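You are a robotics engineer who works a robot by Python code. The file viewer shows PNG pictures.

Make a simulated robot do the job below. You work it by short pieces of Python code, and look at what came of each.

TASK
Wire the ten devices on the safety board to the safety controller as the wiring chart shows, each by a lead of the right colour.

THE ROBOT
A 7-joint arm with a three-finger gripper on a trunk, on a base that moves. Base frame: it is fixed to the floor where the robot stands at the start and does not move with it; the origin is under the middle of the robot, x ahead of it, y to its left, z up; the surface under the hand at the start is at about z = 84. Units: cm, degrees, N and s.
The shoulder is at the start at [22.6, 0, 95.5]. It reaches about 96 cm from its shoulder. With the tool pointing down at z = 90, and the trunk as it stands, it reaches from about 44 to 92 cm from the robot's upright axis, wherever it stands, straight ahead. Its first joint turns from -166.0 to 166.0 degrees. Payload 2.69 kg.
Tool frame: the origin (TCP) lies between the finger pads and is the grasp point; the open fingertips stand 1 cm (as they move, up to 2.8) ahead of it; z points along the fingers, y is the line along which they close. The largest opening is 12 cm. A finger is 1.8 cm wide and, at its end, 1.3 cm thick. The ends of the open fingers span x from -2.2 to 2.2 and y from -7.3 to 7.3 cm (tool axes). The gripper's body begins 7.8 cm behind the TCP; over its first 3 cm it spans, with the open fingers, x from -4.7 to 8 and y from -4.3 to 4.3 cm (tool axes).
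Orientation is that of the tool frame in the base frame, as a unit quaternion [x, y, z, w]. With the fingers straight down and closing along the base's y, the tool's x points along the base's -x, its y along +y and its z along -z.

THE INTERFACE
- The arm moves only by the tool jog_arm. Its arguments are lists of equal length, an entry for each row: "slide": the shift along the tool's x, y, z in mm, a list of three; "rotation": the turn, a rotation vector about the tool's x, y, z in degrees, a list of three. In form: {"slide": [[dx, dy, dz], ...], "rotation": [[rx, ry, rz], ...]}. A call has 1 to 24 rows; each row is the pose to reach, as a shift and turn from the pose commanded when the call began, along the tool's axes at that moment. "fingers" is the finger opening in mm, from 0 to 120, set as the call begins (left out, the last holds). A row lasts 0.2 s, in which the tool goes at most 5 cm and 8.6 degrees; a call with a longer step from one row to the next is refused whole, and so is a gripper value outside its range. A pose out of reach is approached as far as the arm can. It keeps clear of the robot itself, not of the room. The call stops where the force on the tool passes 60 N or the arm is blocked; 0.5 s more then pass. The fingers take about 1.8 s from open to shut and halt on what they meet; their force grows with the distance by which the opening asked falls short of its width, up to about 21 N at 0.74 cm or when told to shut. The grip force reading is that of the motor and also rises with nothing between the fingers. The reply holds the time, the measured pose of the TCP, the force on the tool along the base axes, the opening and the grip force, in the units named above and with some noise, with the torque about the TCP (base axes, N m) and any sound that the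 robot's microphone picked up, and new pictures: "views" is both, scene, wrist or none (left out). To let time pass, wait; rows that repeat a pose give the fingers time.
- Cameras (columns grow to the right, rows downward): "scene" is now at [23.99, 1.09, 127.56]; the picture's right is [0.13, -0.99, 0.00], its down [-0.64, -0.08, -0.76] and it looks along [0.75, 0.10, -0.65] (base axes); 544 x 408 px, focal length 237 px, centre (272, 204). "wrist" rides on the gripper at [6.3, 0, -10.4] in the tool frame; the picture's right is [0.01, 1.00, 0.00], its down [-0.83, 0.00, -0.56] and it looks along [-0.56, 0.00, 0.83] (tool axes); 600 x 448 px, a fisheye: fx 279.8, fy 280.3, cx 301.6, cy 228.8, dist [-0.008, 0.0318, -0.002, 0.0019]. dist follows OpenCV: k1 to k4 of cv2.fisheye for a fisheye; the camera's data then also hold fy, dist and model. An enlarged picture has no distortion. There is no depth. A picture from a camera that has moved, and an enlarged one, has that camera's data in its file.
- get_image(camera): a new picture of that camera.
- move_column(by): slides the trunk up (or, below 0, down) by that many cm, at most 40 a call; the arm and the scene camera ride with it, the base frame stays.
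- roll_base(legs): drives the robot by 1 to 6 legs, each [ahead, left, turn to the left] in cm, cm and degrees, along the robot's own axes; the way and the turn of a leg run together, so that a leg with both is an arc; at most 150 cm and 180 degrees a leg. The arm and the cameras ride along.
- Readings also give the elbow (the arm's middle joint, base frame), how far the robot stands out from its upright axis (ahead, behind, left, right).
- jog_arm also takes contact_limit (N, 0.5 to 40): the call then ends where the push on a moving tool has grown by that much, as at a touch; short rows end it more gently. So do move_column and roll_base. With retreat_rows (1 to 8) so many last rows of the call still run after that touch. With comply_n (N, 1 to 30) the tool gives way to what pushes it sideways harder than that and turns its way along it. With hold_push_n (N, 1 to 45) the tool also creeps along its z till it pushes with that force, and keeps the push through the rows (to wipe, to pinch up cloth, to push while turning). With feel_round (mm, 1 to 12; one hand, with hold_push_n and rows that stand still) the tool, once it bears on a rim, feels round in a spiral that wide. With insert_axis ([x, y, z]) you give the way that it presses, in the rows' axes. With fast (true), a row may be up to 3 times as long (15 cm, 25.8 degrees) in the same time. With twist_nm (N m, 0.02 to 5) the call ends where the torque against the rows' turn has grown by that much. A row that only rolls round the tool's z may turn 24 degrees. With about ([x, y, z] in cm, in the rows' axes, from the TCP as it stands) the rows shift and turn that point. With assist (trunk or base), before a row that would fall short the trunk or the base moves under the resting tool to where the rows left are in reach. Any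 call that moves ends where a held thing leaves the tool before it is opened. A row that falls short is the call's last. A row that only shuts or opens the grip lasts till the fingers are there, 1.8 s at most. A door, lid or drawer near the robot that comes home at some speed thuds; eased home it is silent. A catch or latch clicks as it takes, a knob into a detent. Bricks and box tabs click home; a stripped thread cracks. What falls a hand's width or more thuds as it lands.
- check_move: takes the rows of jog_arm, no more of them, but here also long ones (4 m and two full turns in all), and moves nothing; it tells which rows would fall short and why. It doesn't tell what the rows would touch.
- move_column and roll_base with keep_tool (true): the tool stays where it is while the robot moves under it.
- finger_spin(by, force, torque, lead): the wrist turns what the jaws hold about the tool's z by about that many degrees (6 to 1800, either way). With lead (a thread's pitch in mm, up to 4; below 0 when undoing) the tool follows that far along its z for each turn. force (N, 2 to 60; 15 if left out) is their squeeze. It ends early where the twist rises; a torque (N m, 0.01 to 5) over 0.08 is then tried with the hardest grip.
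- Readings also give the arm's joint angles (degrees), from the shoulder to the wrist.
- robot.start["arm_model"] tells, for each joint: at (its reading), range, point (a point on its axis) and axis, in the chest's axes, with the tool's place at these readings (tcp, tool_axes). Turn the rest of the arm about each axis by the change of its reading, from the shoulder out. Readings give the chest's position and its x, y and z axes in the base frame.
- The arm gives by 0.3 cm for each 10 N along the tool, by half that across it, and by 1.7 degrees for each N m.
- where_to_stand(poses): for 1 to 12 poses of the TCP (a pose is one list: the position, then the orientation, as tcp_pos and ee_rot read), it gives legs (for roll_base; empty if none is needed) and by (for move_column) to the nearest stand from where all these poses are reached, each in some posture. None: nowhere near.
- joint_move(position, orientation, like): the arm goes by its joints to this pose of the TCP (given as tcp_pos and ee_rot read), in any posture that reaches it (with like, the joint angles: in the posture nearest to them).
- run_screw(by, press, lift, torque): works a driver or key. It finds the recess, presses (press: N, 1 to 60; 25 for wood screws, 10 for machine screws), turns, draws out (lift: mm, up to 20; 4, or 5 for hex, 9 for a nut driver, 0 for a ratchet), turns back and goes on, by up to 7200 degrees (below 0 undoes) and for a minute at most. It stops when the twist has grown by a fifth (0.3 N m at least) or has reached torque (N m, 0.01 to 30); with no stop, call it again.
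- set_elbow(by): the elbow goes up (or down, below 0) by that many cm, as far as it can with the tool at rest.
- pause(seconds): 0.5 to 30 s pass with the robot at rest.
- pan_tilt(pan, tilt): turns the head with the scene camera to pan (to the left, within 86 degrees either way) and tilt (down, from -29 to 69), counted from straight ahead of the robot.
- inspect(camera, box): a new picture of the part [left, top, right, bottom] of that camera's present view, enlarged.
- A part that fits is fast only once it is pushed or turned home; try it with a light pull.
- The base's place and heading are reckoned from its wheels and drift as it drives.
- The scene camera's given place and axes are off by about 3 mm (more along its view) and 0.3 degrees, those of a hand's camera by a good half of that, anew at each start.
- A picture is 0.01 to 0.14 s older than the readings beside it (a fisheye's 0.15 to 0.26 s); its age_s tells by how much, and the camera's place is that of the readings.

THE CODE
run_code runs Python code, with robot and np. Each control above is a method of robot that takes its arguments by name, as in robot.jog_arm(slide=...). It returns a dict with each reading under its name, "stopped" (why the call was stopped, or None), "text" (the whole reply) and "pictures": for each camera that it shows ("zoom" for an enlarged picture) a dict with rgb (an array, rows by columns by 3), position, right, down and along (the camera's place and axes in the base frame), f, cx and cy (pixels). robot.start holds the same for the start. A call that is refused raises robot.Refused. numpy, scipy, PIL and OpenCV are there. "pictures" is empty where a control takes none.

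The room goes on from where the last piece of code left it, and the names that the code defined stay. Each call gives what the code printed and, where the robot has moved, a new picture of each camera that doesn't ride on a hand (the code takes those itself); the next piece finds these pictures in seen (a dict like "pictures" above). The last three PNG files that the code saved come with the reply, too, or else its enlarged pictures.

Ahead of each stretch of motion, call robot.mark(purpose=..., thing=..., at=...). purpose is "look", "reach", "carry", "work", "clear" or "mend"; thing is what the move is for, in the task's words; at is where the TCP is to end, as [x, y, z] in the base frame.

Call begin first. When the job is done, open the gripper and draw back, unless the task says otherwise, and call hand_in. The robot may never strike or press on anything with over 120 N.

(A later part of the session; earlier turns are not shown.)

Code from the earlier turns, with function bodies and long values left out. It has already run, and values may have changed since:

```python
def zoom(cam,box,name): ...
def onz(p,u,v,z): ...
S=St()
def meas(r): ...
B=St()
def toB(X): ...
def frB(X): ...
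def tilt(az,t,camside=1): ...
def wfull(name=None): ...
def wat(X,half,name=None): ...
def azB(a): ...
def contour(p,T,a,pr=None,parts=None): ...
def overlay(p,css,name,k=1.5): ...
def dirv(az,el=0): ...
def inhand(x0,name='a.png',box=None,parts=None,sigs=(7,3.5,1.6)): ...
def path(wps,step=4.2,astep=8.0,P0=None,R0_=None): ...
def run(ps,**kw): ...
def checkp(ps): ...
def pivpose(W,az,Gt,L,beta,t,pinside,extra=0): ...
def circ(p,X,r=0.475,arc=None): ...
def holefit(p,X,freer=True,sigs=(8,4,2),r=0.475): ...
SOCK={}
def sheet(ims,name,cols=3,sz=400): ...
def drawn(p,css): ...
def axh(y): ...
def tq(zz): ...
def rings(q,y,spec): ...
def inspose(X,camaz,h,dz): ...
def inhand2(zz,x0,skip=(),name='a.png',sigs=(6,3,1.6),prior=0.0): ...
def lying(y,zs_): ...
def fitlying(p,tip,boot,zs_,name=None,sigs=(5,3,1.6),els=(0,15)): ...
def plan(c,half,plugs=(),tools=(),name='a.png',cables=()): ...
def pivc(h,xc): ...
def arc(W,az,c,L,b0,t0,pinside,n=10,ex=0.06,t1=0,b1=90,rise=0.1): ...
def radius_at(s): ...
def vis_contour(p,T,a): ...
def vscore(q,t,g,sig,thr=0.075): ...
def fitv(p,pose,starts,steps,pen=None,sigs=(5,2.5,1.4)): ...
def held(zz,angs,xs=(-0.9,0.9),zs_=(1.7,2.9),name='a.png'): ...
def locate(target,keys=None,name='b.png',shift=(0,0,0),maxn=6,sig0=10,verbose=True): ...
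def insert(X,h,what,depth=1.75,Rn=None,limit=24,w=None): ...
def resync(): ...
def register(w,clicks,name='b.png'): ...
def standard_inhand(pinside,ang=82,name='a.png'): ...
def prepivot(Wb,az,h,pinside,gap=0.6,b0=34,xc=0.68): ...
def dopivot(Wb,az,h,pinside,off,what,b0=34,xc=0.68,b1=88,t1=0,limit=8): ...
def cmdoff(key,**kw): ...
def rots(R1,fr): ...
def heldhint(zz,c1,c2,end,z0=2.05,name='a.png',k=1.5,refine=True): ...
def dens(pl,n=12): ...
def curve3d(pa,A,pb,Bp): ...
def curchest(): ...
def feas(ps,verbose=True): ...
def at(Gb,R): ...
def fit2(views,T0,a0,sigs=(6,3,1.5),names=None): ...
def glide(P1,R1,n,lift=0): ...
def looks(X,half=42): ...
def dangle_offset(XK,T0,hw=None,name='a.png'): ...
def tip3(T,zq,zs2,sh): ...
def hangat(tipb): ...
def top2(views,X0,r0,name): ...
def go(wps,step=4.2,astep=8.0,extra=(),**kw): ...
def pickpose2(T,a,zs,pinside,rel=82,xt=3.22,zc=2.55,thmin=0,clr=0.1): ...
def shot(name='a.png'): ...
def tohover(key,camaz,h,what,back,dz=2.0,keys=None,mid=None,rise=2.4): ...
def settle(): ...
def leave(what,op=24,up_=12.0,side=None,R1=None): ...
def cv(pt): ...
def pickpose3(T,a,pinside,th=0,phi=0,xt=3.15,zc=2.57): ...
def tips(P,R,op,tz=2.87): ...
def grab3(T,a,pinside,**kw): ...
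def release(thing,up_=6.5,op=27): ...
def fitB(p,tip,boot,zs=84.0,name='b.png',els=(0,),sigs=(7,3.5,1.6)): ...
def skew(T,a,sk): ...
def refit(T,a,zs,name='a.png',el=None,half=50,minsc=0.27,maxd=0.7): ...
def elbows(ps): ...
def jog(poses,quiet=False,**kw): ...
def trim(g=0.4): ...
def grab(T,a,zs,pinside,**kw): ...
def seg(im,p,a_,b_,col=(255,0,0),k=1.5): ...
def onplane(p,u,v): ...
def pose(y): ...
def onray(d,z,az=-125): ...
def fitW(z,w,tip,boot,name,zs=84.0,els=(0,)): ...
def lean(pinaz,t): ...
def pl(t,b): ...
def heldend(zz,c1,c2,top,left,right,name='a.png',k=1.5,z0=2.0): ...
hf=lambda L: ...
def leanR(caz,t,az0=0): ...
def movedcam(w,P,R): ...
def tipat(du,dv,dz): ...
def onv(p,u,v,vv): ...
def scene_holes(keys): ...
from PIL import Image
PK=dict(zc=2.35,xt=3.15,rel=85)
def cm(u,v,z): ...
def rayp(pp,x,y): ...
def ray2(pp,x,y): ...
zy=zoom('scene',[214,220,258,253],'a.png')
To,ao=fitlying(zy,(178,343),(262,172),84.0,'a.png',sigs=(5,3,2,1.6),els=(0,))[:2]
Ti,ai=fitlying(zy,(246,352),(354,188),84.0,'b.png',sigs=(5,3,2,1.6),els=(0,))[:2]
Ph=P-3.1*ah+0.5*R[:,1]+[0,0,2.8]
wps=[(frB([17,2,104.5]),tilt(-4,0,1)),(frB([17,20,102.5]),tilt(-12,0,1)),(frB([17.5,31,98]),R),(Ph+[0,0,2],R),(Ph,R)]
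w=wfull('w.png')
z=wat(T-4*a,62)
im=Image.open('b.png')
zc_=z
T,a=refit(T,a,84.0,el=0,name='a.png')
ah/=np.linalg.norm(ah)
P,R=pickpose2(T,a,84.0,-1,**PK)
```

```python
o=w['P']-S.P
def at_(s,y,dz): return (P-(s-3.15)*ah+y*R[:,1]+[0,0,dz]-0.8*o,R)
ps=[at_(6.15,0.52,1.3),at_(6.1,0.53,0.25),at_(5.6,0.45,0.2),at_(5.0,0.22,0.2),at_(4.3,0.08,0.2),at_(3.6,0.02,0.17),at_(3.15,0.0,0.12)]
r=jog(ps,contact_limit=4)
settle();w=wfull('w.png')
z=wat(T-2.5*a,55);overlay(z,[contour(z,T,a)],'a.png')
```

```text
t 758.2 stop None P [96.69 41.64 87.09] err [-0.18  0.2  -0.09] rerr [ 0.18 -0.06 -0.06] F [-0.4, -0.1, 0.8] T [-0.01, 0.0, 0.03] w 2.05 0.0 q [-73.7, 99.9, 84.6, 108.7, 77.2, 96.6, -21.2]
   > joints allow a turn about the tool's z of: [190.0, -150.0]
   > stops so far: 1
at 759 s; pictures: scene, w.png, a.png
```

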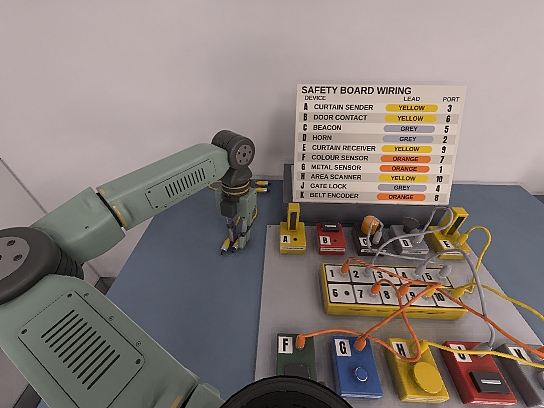

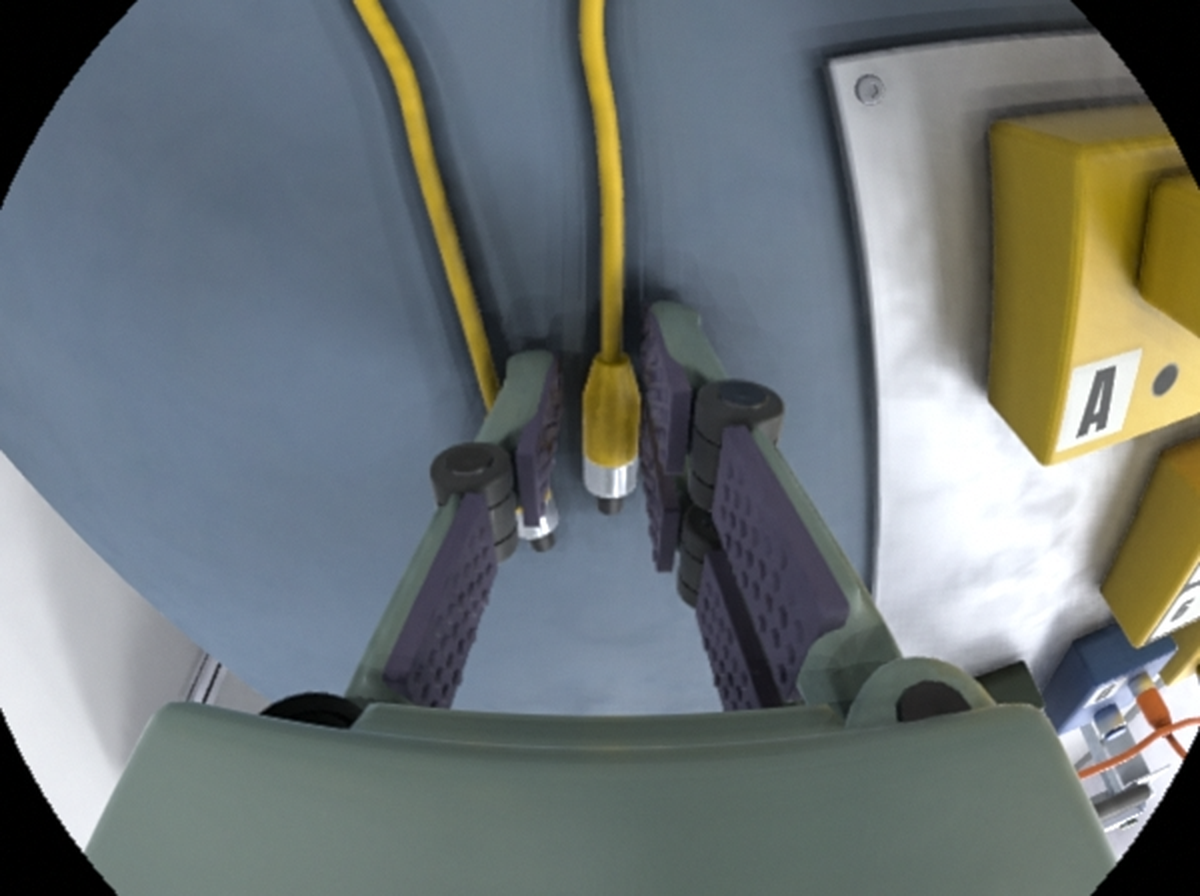

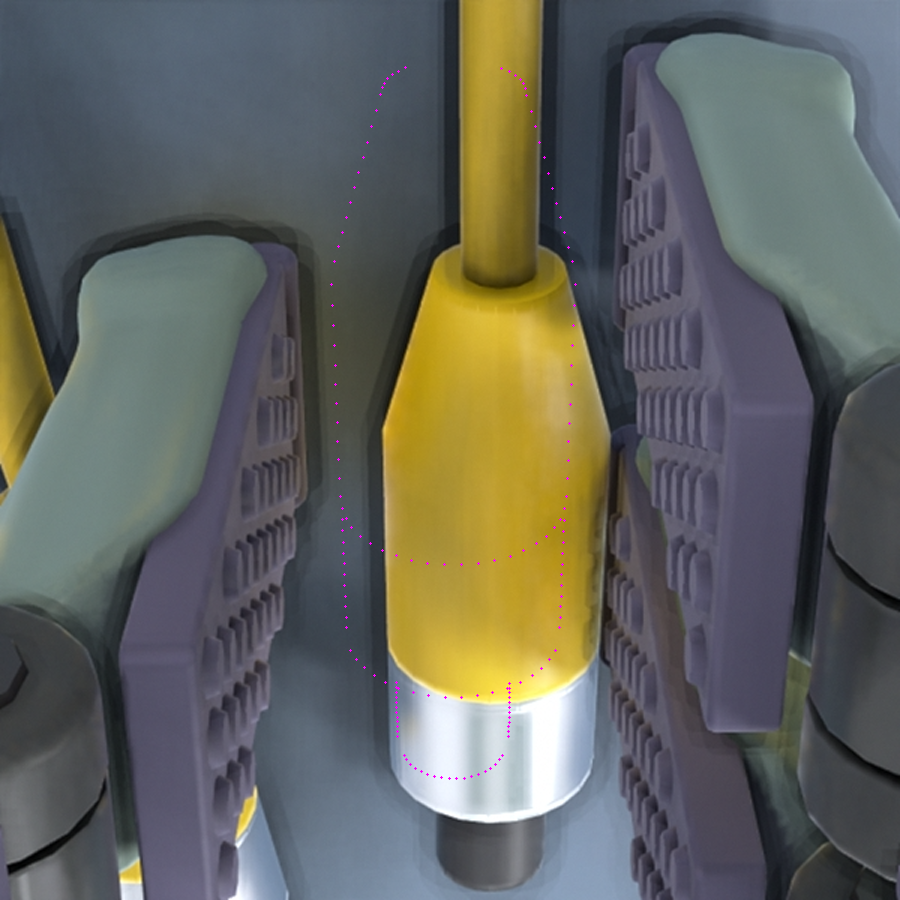

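```python
T,a=refit(T+1.25*ah+0.27*R[:,1],a,84.0,el=0,name='a.png')
ah=np.array([a[0],a[1],0]);ah/=np.linalg.norm(ah)
P,R=pickpose2(T,a,84.0,-1,**PK);o=w['P']-S.P
print(R.T@(w['P']-P))
ps=[at_(4.3,0.22,0.15),at_(3.7,0.22,0.15),at_(3.12,0.2,0.1)]
r=jog(ps,contact_limit=4)
settle();w=wfull('w.png')
T,a=refit(T,a,84.0,el=0,name='a.png',maxd=1.0);print(w['R'].T@(T-w['P']))
```

```text
refit tip [10.6  36.74 84.75] az 160.3 el 0 score 0.359 moved [ 0.07 -0.04  0.  ]
pick: tilt 5.0 finger clearance 0.1 tip in tool [-3.15  0.    2.62]
[ 0.98 -0.27 -0.18]
t 760.0 stop None P [95.54 41.64 87.35] err [-0.19  0.05  0.16] rerr [ 0.29 -0.09 -0.08] F [-0.3, -0.5, -0.8] T [0.02, -0.04, 0.02] w 2.05 0.1 q [-75.1, 100.0, 84.1, 110.9, 76.8, 96.5, -22.1]
   > joints allow a turn about the tool's z of: [190.0, -150.0]
   > stops so far: 1
refit tip [10.5  36.68 84.75] az 160.7 el 0 score 0.32 moved [-0.09 -0.07  0.  ]
[-3.15 -0.1   2.73]
at 761 s; pictures: scene, w.png, a.png
```

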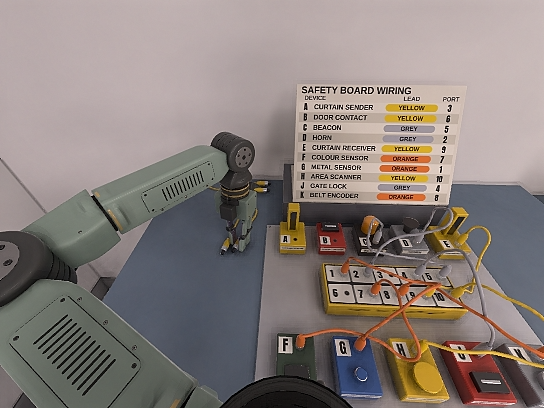

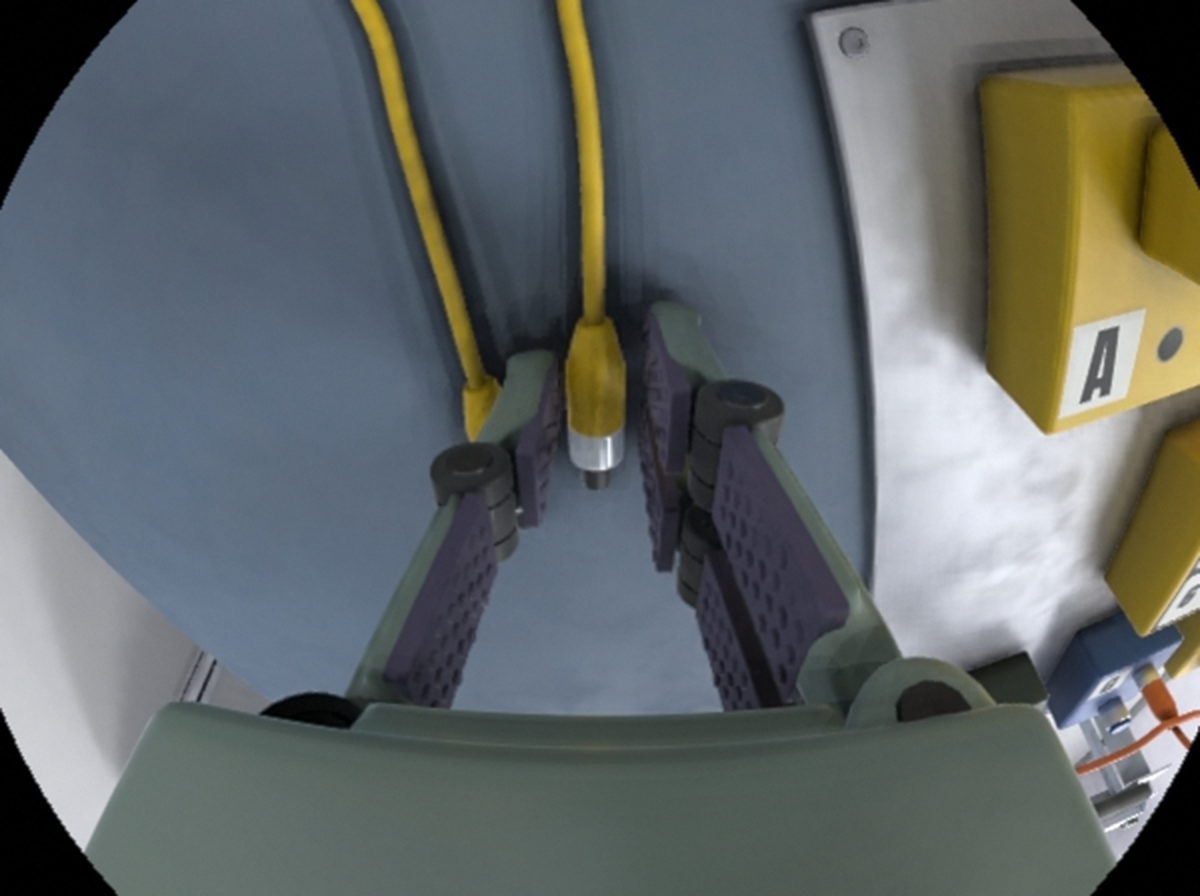

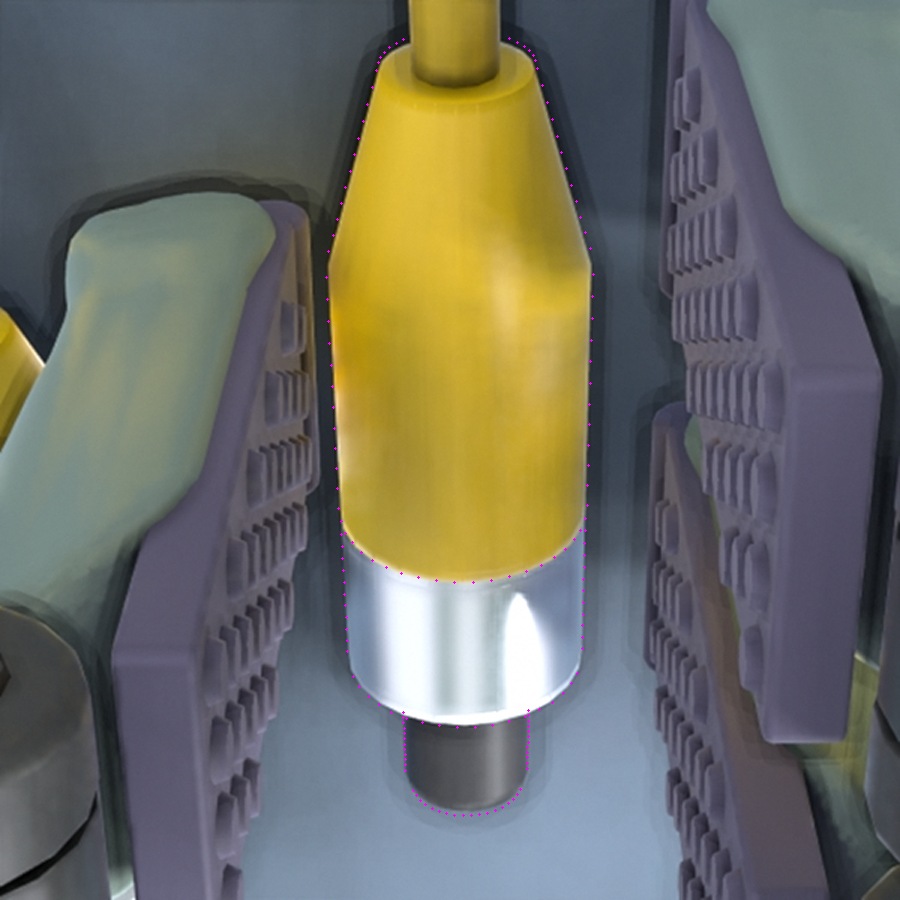

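```python
Pc=S.P+[0,0,-0.12]-0.08*R[:,1]
r=jog([(Pc,R)],fingers=12);print(r['grip_width'],r['finger_force'])
settle();h,zz=standard_inhand(-1,85)
Wb=[18.0,21.1,94.6];az=176
Pp,Rp=prepivot(Wb,az,h,-1);print(toB(Pp),azB(Rp[:,0]))
wps=[(S.P+[0,0,2.5],S.R),(frB([17,32,95.5]),tilt(168,14,-1)),(frB([20.3,25,100.3]),tilt(174,26,-1)),(Pp+[0,0,2.4],Rp)]
ps=path(wps)
for P_,R_ in ps: print(toB(P_),toB(P_+R_@h[:3]),toB(P_+R_@np.array([9,0,-9])))
print(checkp(ps+[(Pp,Rp)]))
```

```text
t 761.3 stop None P [95.57 41.8  87.06] err [-0.2   0.14 -0.01] rerr [ 0.21  0.05 -0.07] F [-0.7, -0.7, 0.5] T [-0.01, 0.01, 0.0] w 1.48 6.7 q [-75.1, 99.9, 84.3, 110.8, 76.9, 96.5, -21.9]
   > joints allow a turn about the tool's z of: [190.0, -150.0]
   > stops so far: 1
1.48 6.7
held: tip [-3.22  0.01  2.66] angle [-85.58   0.06] G3 [-0.23  0.    2.43] score 0.931
[20.31 20.94 98.17] -4.000000000000017
[13.77 35.35 88.97] [10.53 36.5  86.6 ] [22.94 32.06 97.15]
[14.25 34.94 91.67] [11.21 35.9  88.97] [ 22.72  32.23 100.77]
[15.59 33.66 93.63] [12.84 34.39 90.58] [ 23.1   31.64 103.71]
[17.02 31.97 95.54] [14.6  32.47 92.17] [ 23.42  30.61 106.46]
[18.55 29.5  97.98] [16.42 29.85 94.41] [ 24.02  28.56 109.44]
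[19.9  26.51 99.88] [18.04 26.74 96.15] [ 24.47  25.92 111.75]
[ 20.44  22.83 100.51] [18.85 22.96 96.65] [ 24.15  22.51 112.68]
[ 20.31  20.94 100.57] [18.82 21.03 96.67] [ 23.68  20.7  112.84]
every row is in reach
at 762 s; pictures: scene, a.png
```

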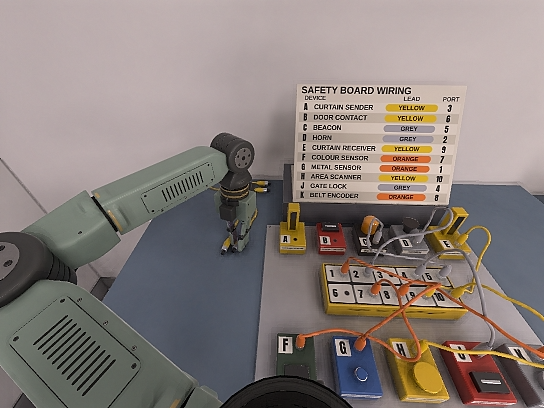

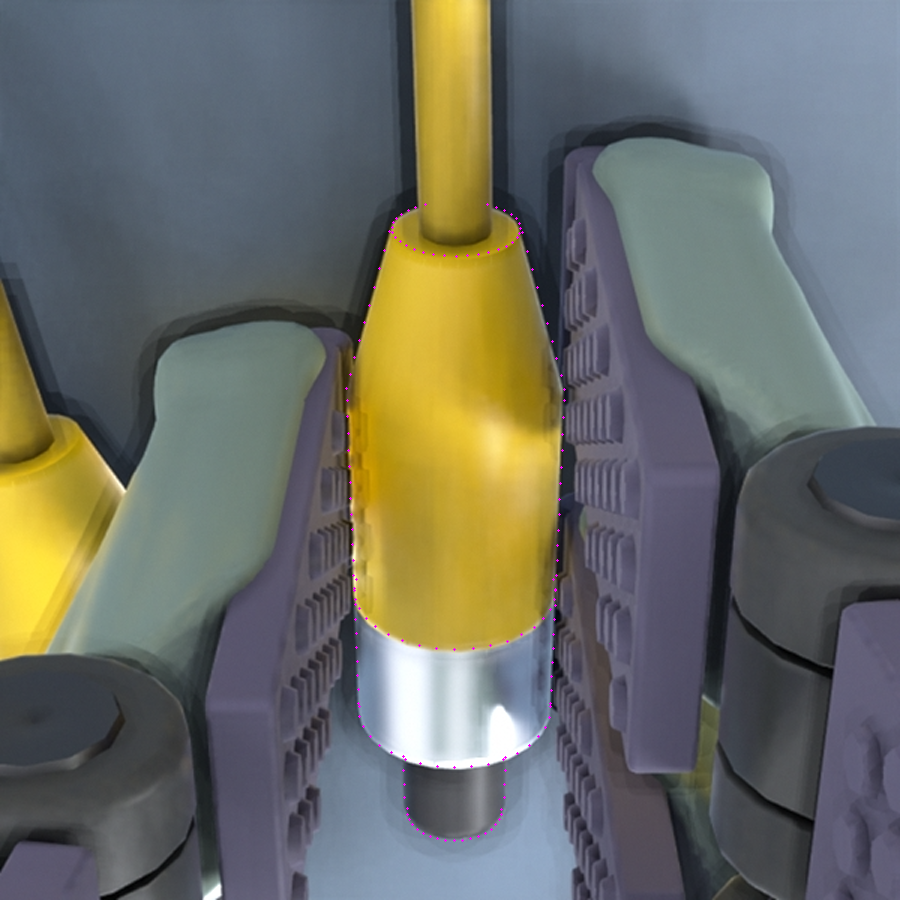

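```python
robot.mark(purpose='carry',thing="yellow lead for A-3: first plug to A's post, to stand it upright",at=Pp.tolist())
wps[-1]=(Pp+[0,0,1.9],Rp)
r=go(wps)
settle();w=wfull('w.png');h,zz=standard_inhand(-1,85)
off=cmdoff('A',keys=['A','B','6'],name='b.png')
```

```text
t 763.8 stop None P [ 99.5   26.35 100.04] err [-0.12  0.04 -0.03] rerr [ 0.19 -0.01  0.13] F [1.0, 0.2, -0.9] T [0.01, 0.01, 0.03] w 1.51 6.3 q [-67.4, 110.4, 71.1, 120.1, 88.3, 79.9, -59.8]
   > joints allow a turn about the tool's z of: [230.0, -110.0]
   > stops so far: 1
held: tip [-3.25 -0.    2.68] angle [-86.31   0.03] G3 [-0.26 -0.    2.48] score 0.857
   A [-0.02  0.16  0.  ] 0.463 0.46 True
   B [-0.62 -0.82  0.  ] 0.473 0.14 False
offset of A [-0.02  0.16  0.  ] from ['A']
commanded offset [ 0.12  0.09 -0.14]
at 772 s; pictures: scene, w.png, a.png, b.png
```

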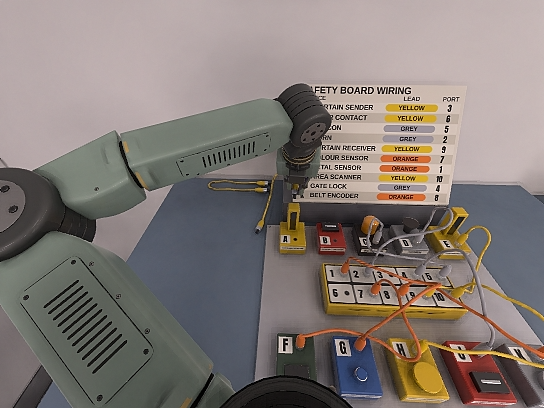

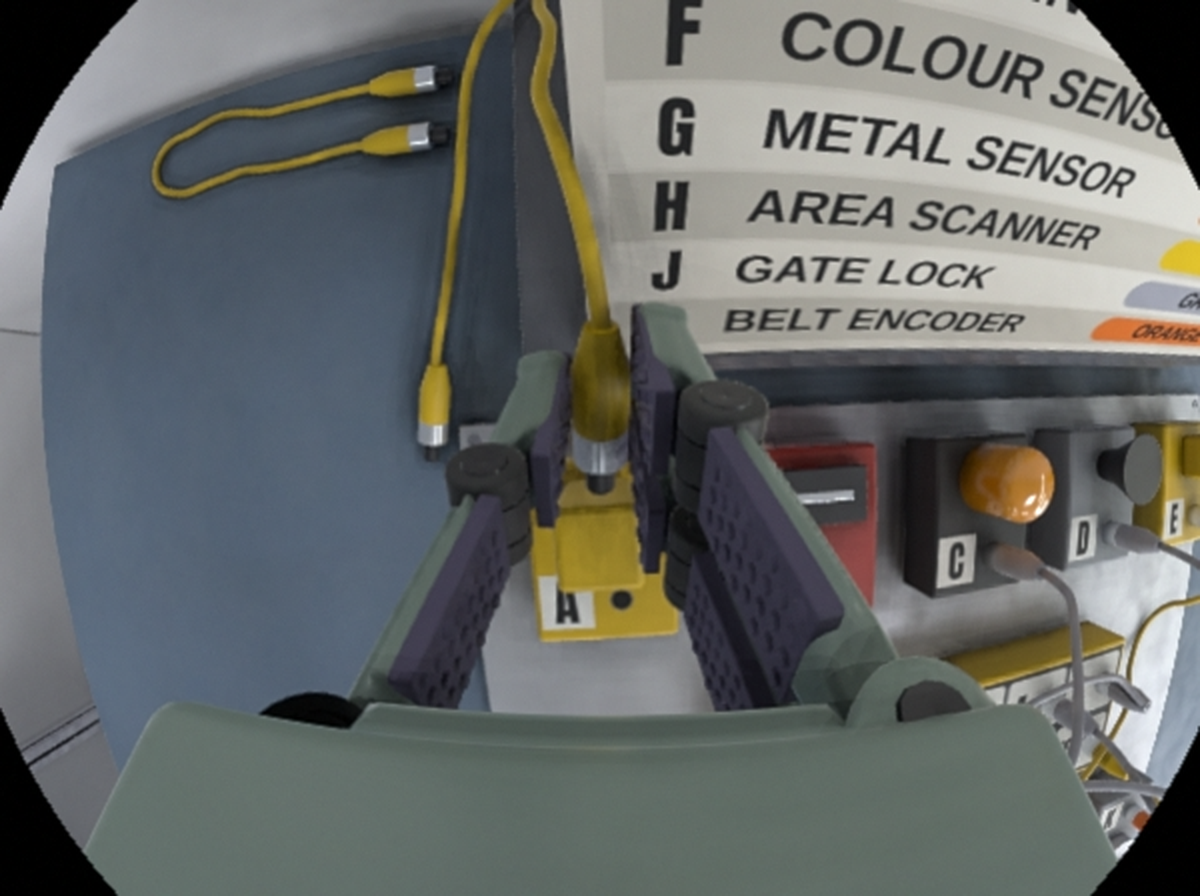

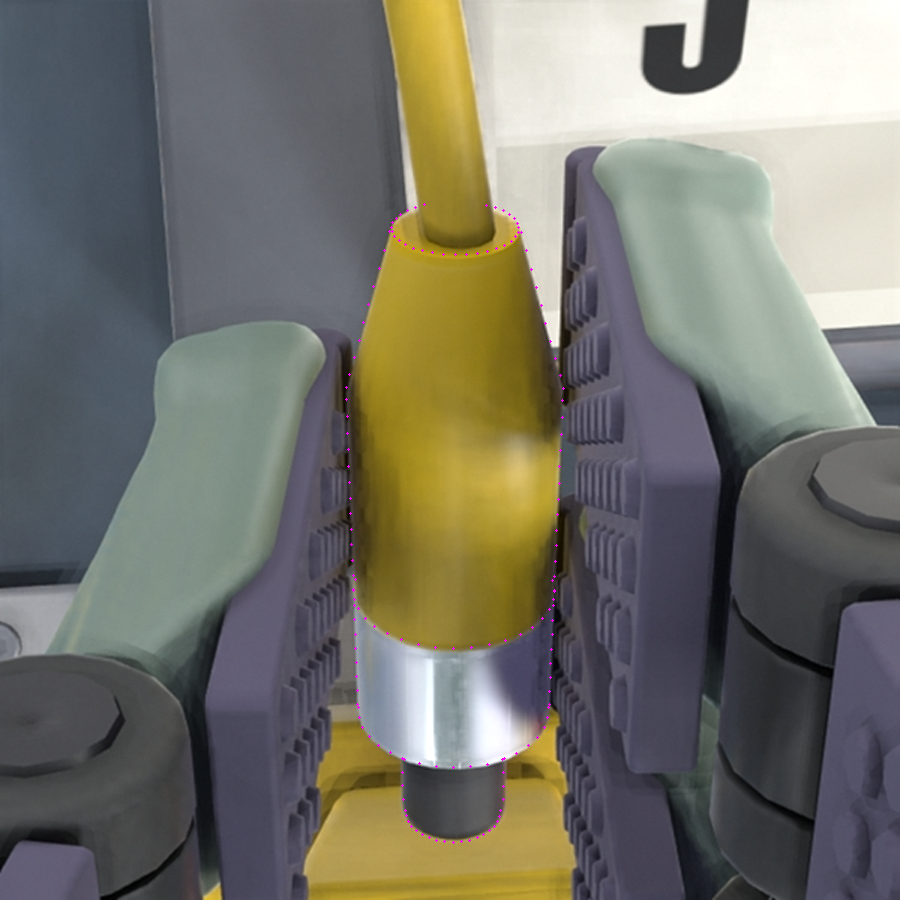

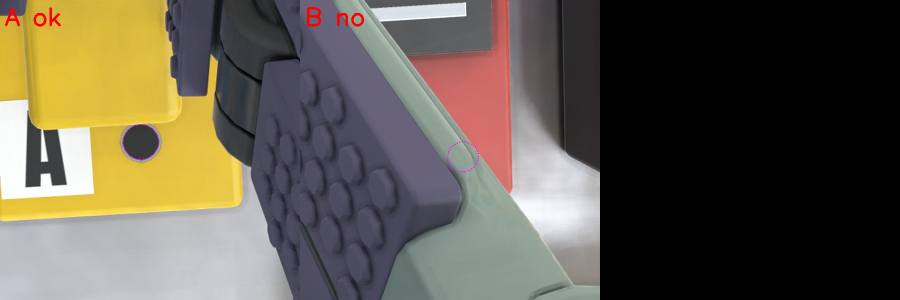

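```python
Wb=[18.0,21.05,94.5]
r=dopivot(Wb,az,h,-1,off,'yellow lead for A-3: first plug',b1=85)
settle();zz=shot('a.png');w=wfull('w.png');zp=zoom('scene',[245,175,325,235],'b.png')
```

```text
t 775.6 stop None P [98.59 26.62 99.46] err [-0.12  0.03 -0.04] rerr [ 0.21 -0.14 -0.02] F [1.5, -0.6, -0.7] T [-0.01, 0.02, -0.04] w 1.49 5.5 q [-54.4, 110.0, 76.4, 97.6, 68.2, 100.2, -48.7]
   > joints allow a turn about the tool's z of: [220.0, -130.0]
   > stops so far: 1
at 777 s; pictures: scene, a.png, w.png, b.png
```

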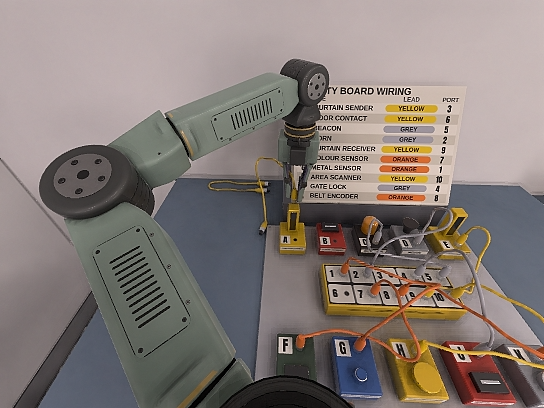

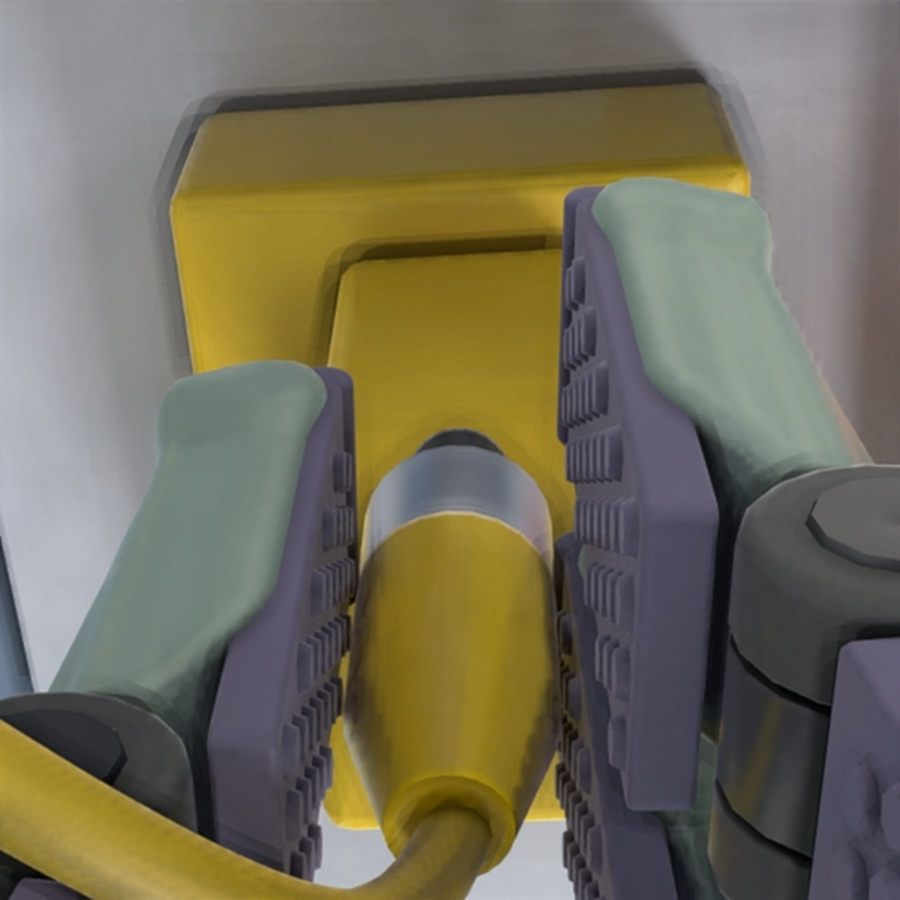

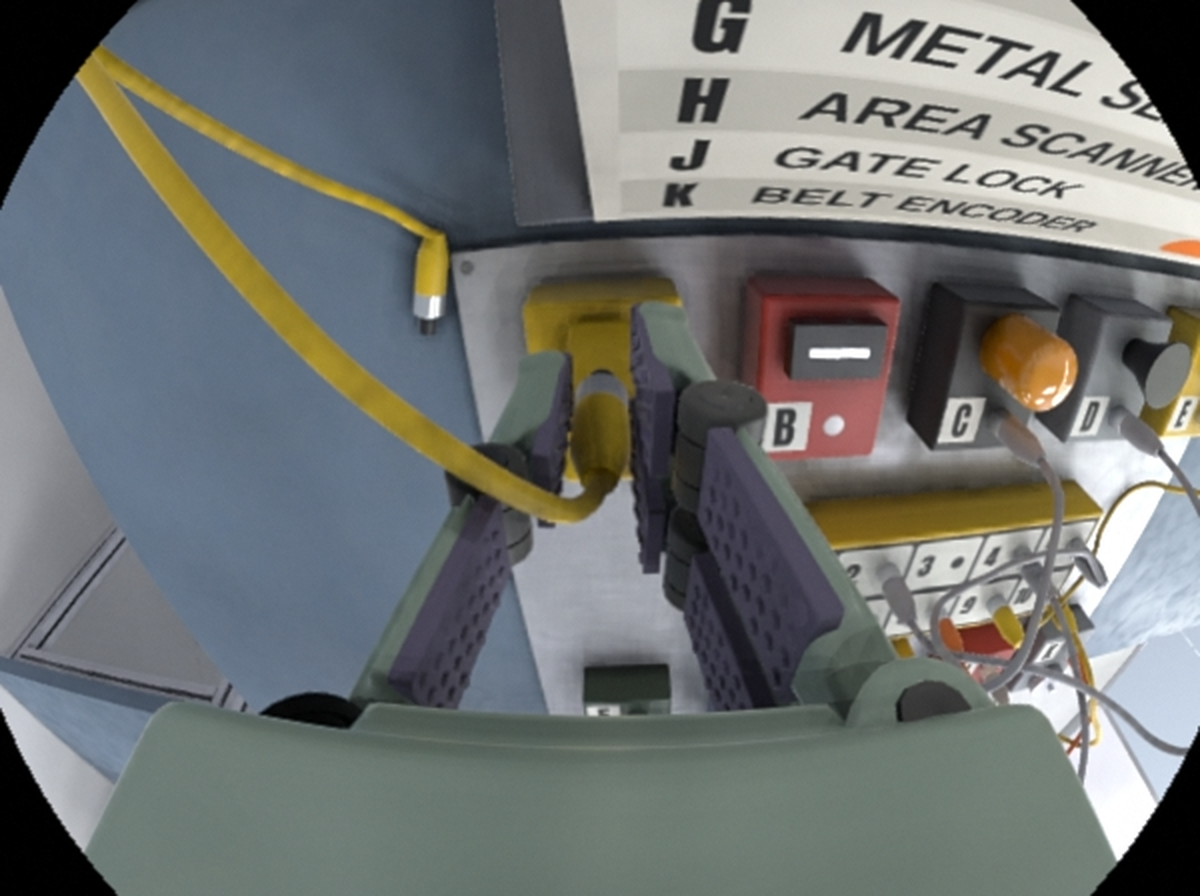

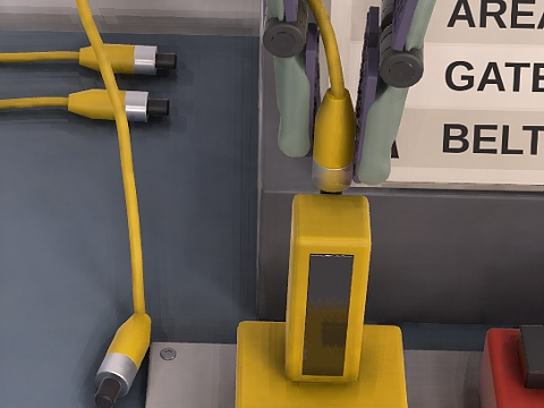

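```python
wG=w
h=heldhint(zz,445,512,774,z0=1.85)
T_=w['P']+w['R']@h[:3];a_=w['R']@axh(h)
overlay(zp,[contour(zp,T_,a_)],'b.png');print(toB(T_),toB(w['P']))
```

```text
hint fit [-0.89  0.02  1.87  0.32  0.  ] [ 0.41 -0.55  0.15  0.13]
held: tip [-0.87  0.05  4.89] angle [0.62 0.91] G3 [-0.9   0.    1.89]
[18.37 21.23 94.64] [19.23 21.19 99.53]
at 777 s; pictures: a.png, b.png
```

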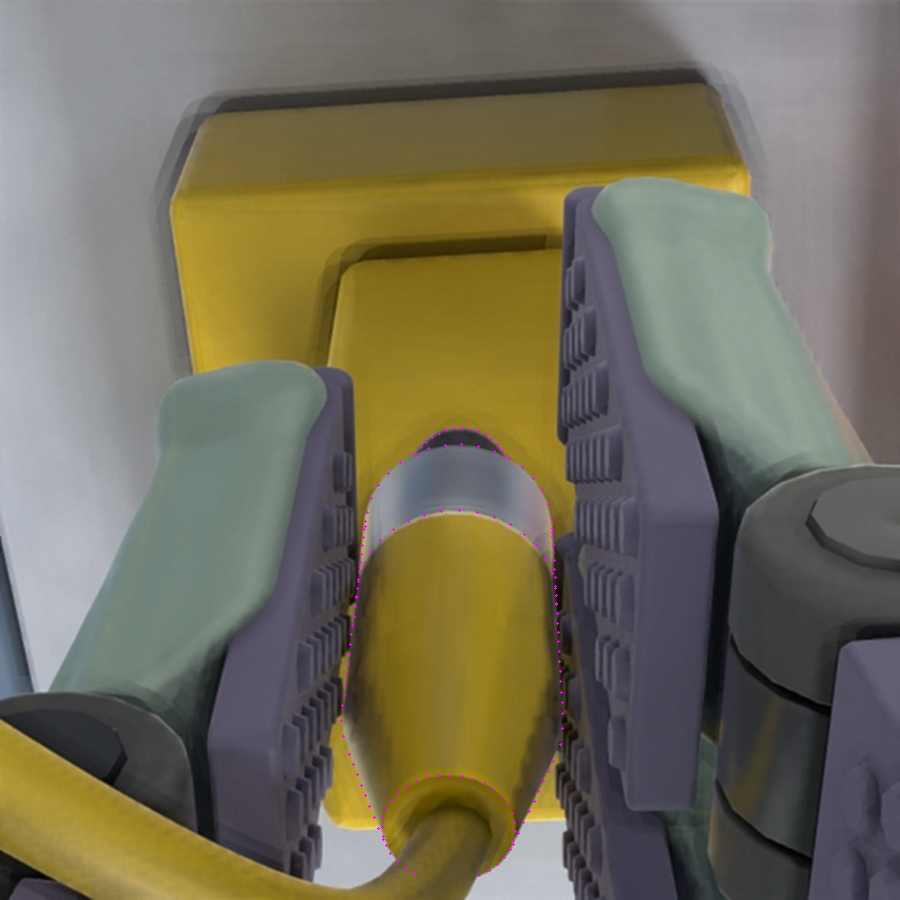

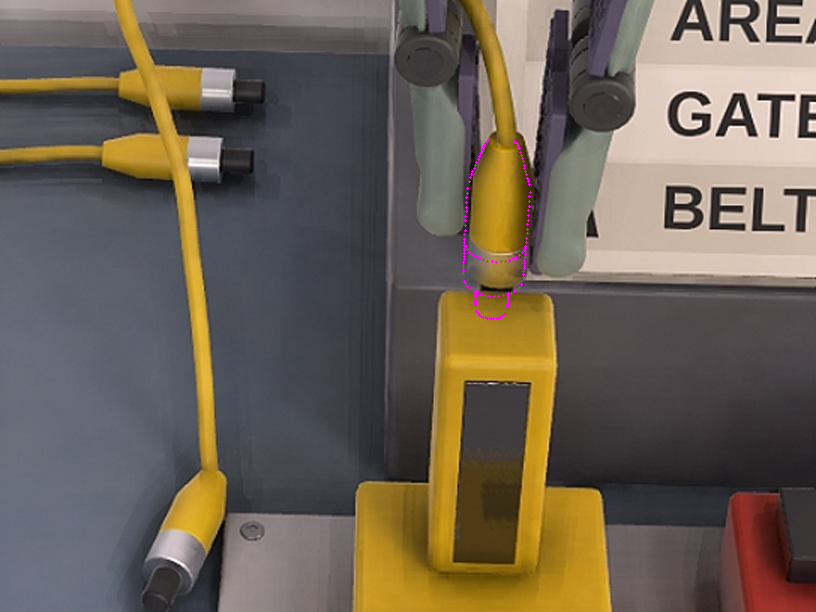

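```python
o=B.R.T@(w['P']-S.P);pc=toB(w['P'])
Rv=tilt(0,0,1)
ps=[(cm(17.97+1.8,20.9,pc[2]),tilt(-2,0,1)),(cm(17.97+1.95,20.35,98.4),Rv),(cm(17.97+1.95,20.35,96.95),Rv)]
ps2=[(cm(17.97+x,20.35,96.95),Rv) for x in (1.7,1.45,1.2,1.0,0.85)]
robot.mark(purpose='work',thing='yellow lead for A-3: first plug: centre it in the grip',at=ps2[-1][0].tolist())
r=jog(ps,contact_limit=4)
settle();zz=shot('a.png');zp=zoom('scene',[275,185,323,221],'b.png')
```

```text
t 778.4 stop None P [99.   25.87 96.84] err [-0.23  0.23 -0.08] rerr [0.   0.   0.02] F [0.1, -0.3, -0.5] T [0.0, 0.01, -0.01] w 1.49 6.1 q [-53.5, 108.7, 79.1, 98.5, 69.7, 97.4, -53.5]
   > joints allow a turn about the tool's z of: [230.0, -120.0]
   > stops so far: 1
at 779 s; pictures: scene, a.png, b.png
```

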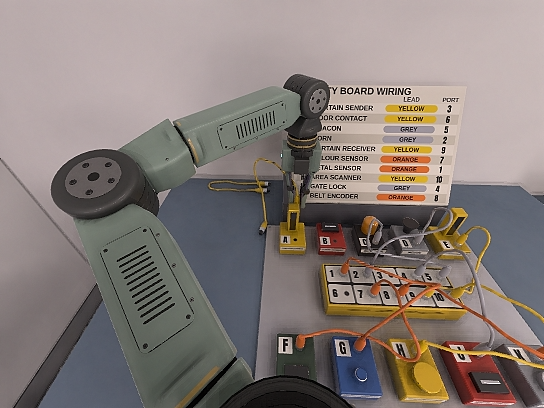

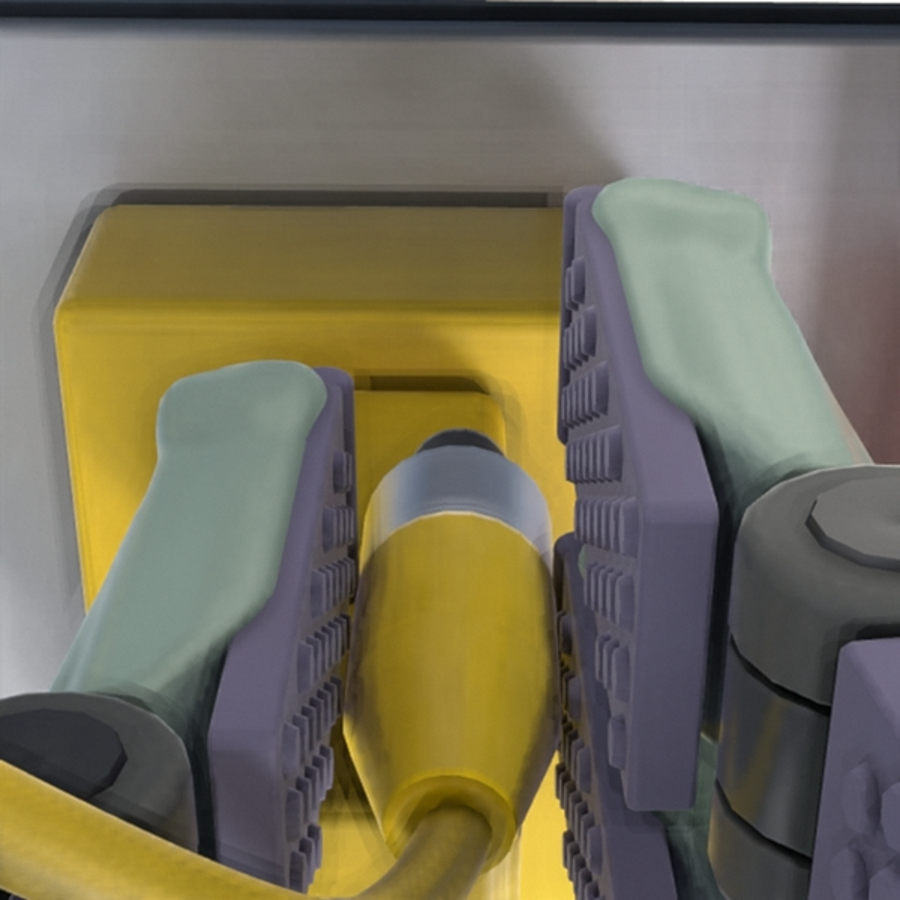

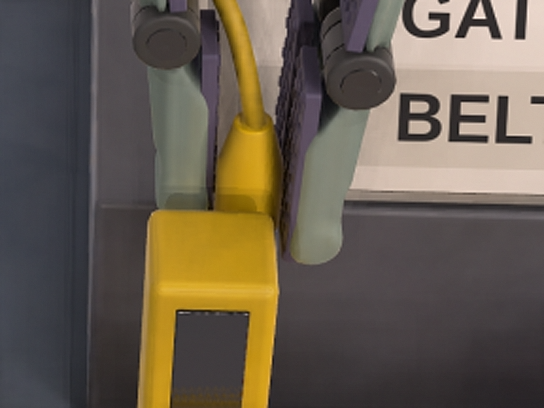

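```python
r=jog(ps2,contact_limit=11)
settle();zz=shot('a.png')
```

```text
t 780.4 stop None P [98.25 25.97 96.92] err [0.1  0.13 0.  ] rerr [-0.37 -0.31  0.48] F [6.9, -0.9, -0.2] T [-0.07, -0.18, -0.01] w 1.49 7.7 q [-54.8, 108.8, 78.4, 100.7, 69.3, 96.9, -54.8]
   > joints allow a turn about the tool's z of: [230.0, -120.0]
   > stops so far: 1
at 781 s; pictures: scene, a.png
```

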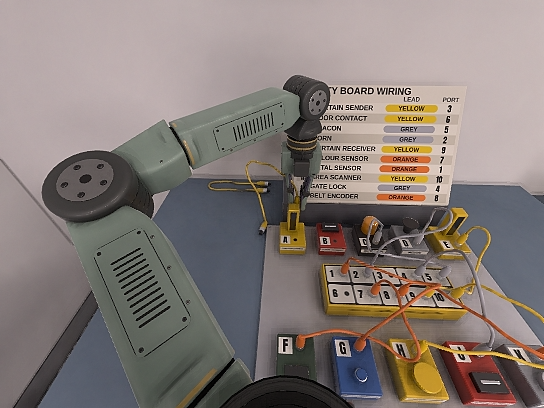

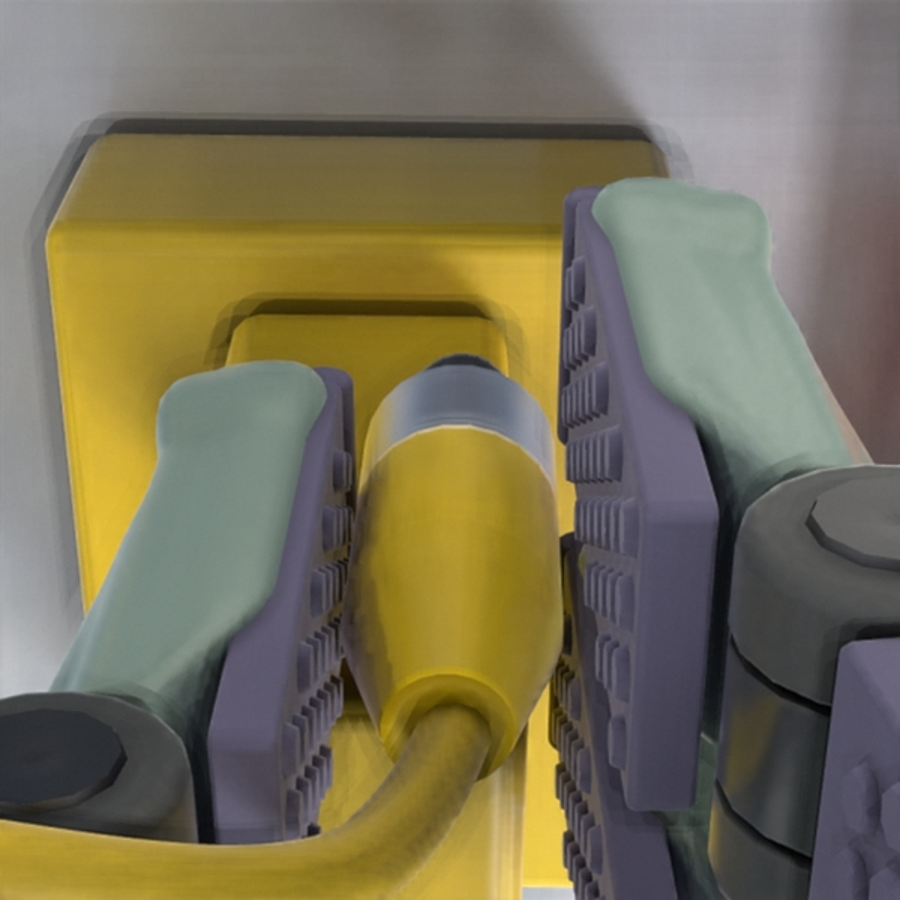

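```python
h=heldhint(zz,364,425,672,z0=1.87,name=None)
back=B.R@dirv(0);camaz=-7
X=frB(SOCK['A']);P1,R1=inspose(X,camaz,h,2.0);print(toB(P1))
robot.mark(purpose='carry',thing='yellow lead for A-3: first plug to A',at=P1.tolist())
jog([(S.P+0.3*back,S.R)],fingers=0,quiet=True)
wps=[(S.P+0.5*back+[0,0,2.5],S.R),(frB([18.2,20.3,101.6]),tilt(-2,0,1)),(frB([13.2,20.4,101.6]),R1),(P1+B.R@np.array([-0.25,0,3.3]),R1),(P1+B.R@np.array([-0.12,0,0]),R1)]
for P_,R_ in path(wps,step=2.5): print(toB(P_+R_@h[:3]))
r=go(wps,step=2.5,extra=[inspose(X,camaz,h,-2)])
settle();zz=shot('a.png');X=locate('A',keys=['A','B','6']);w=wfull('w.png');
```

```text
hint fit [-0.2   0.02  1.89 -0.65  0.  ] [ 0.46 -0.61  0.16  0.14]
held: tip [-0.26  0.05  5.02] angle [0.1  0.98] G3 [-0.26 -0.    2.02]
[12.66 20.38 95.02]
[19.39 20.16 93.05]
[19.16 20.19 95.44]
[17.22 20.3  96.58]
[14.76 20.41 96.58]
[12.59 20.46 96.09]
[12.16 20.45 93.68]
[12.18 20.45 91.22]
[12.28 20.45 90.  ]
t 783.8 stop None P [91.68 27.28 94.85] err [-0.2   0.13 -0.17] rerr [0.19 0.13 0.21] F [0.6, -1.2, -1.3] T [-0.02, 0.02, 0.01] w 1.49 21.0 q [-61.1, 108.1, 76.0, 114.8, 68.1, 95.6, -55.3]
   > joints allow a turn about the tool's z of: [230.0, -120.0]
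   > stops so far: 1
   A [0.2  0.13 0.  ] 0.458 0.35 True
   B [0.19 0.2  0.  ] 0.46 0.35 True
   6 [-0.    0.36  0.  ] 0.466 0.12 False
offset of A [ 0.18  0.13 -0.05] from ['A', 'B']
at 784 s; pictures: scene, a.png, b.png, w.png
```

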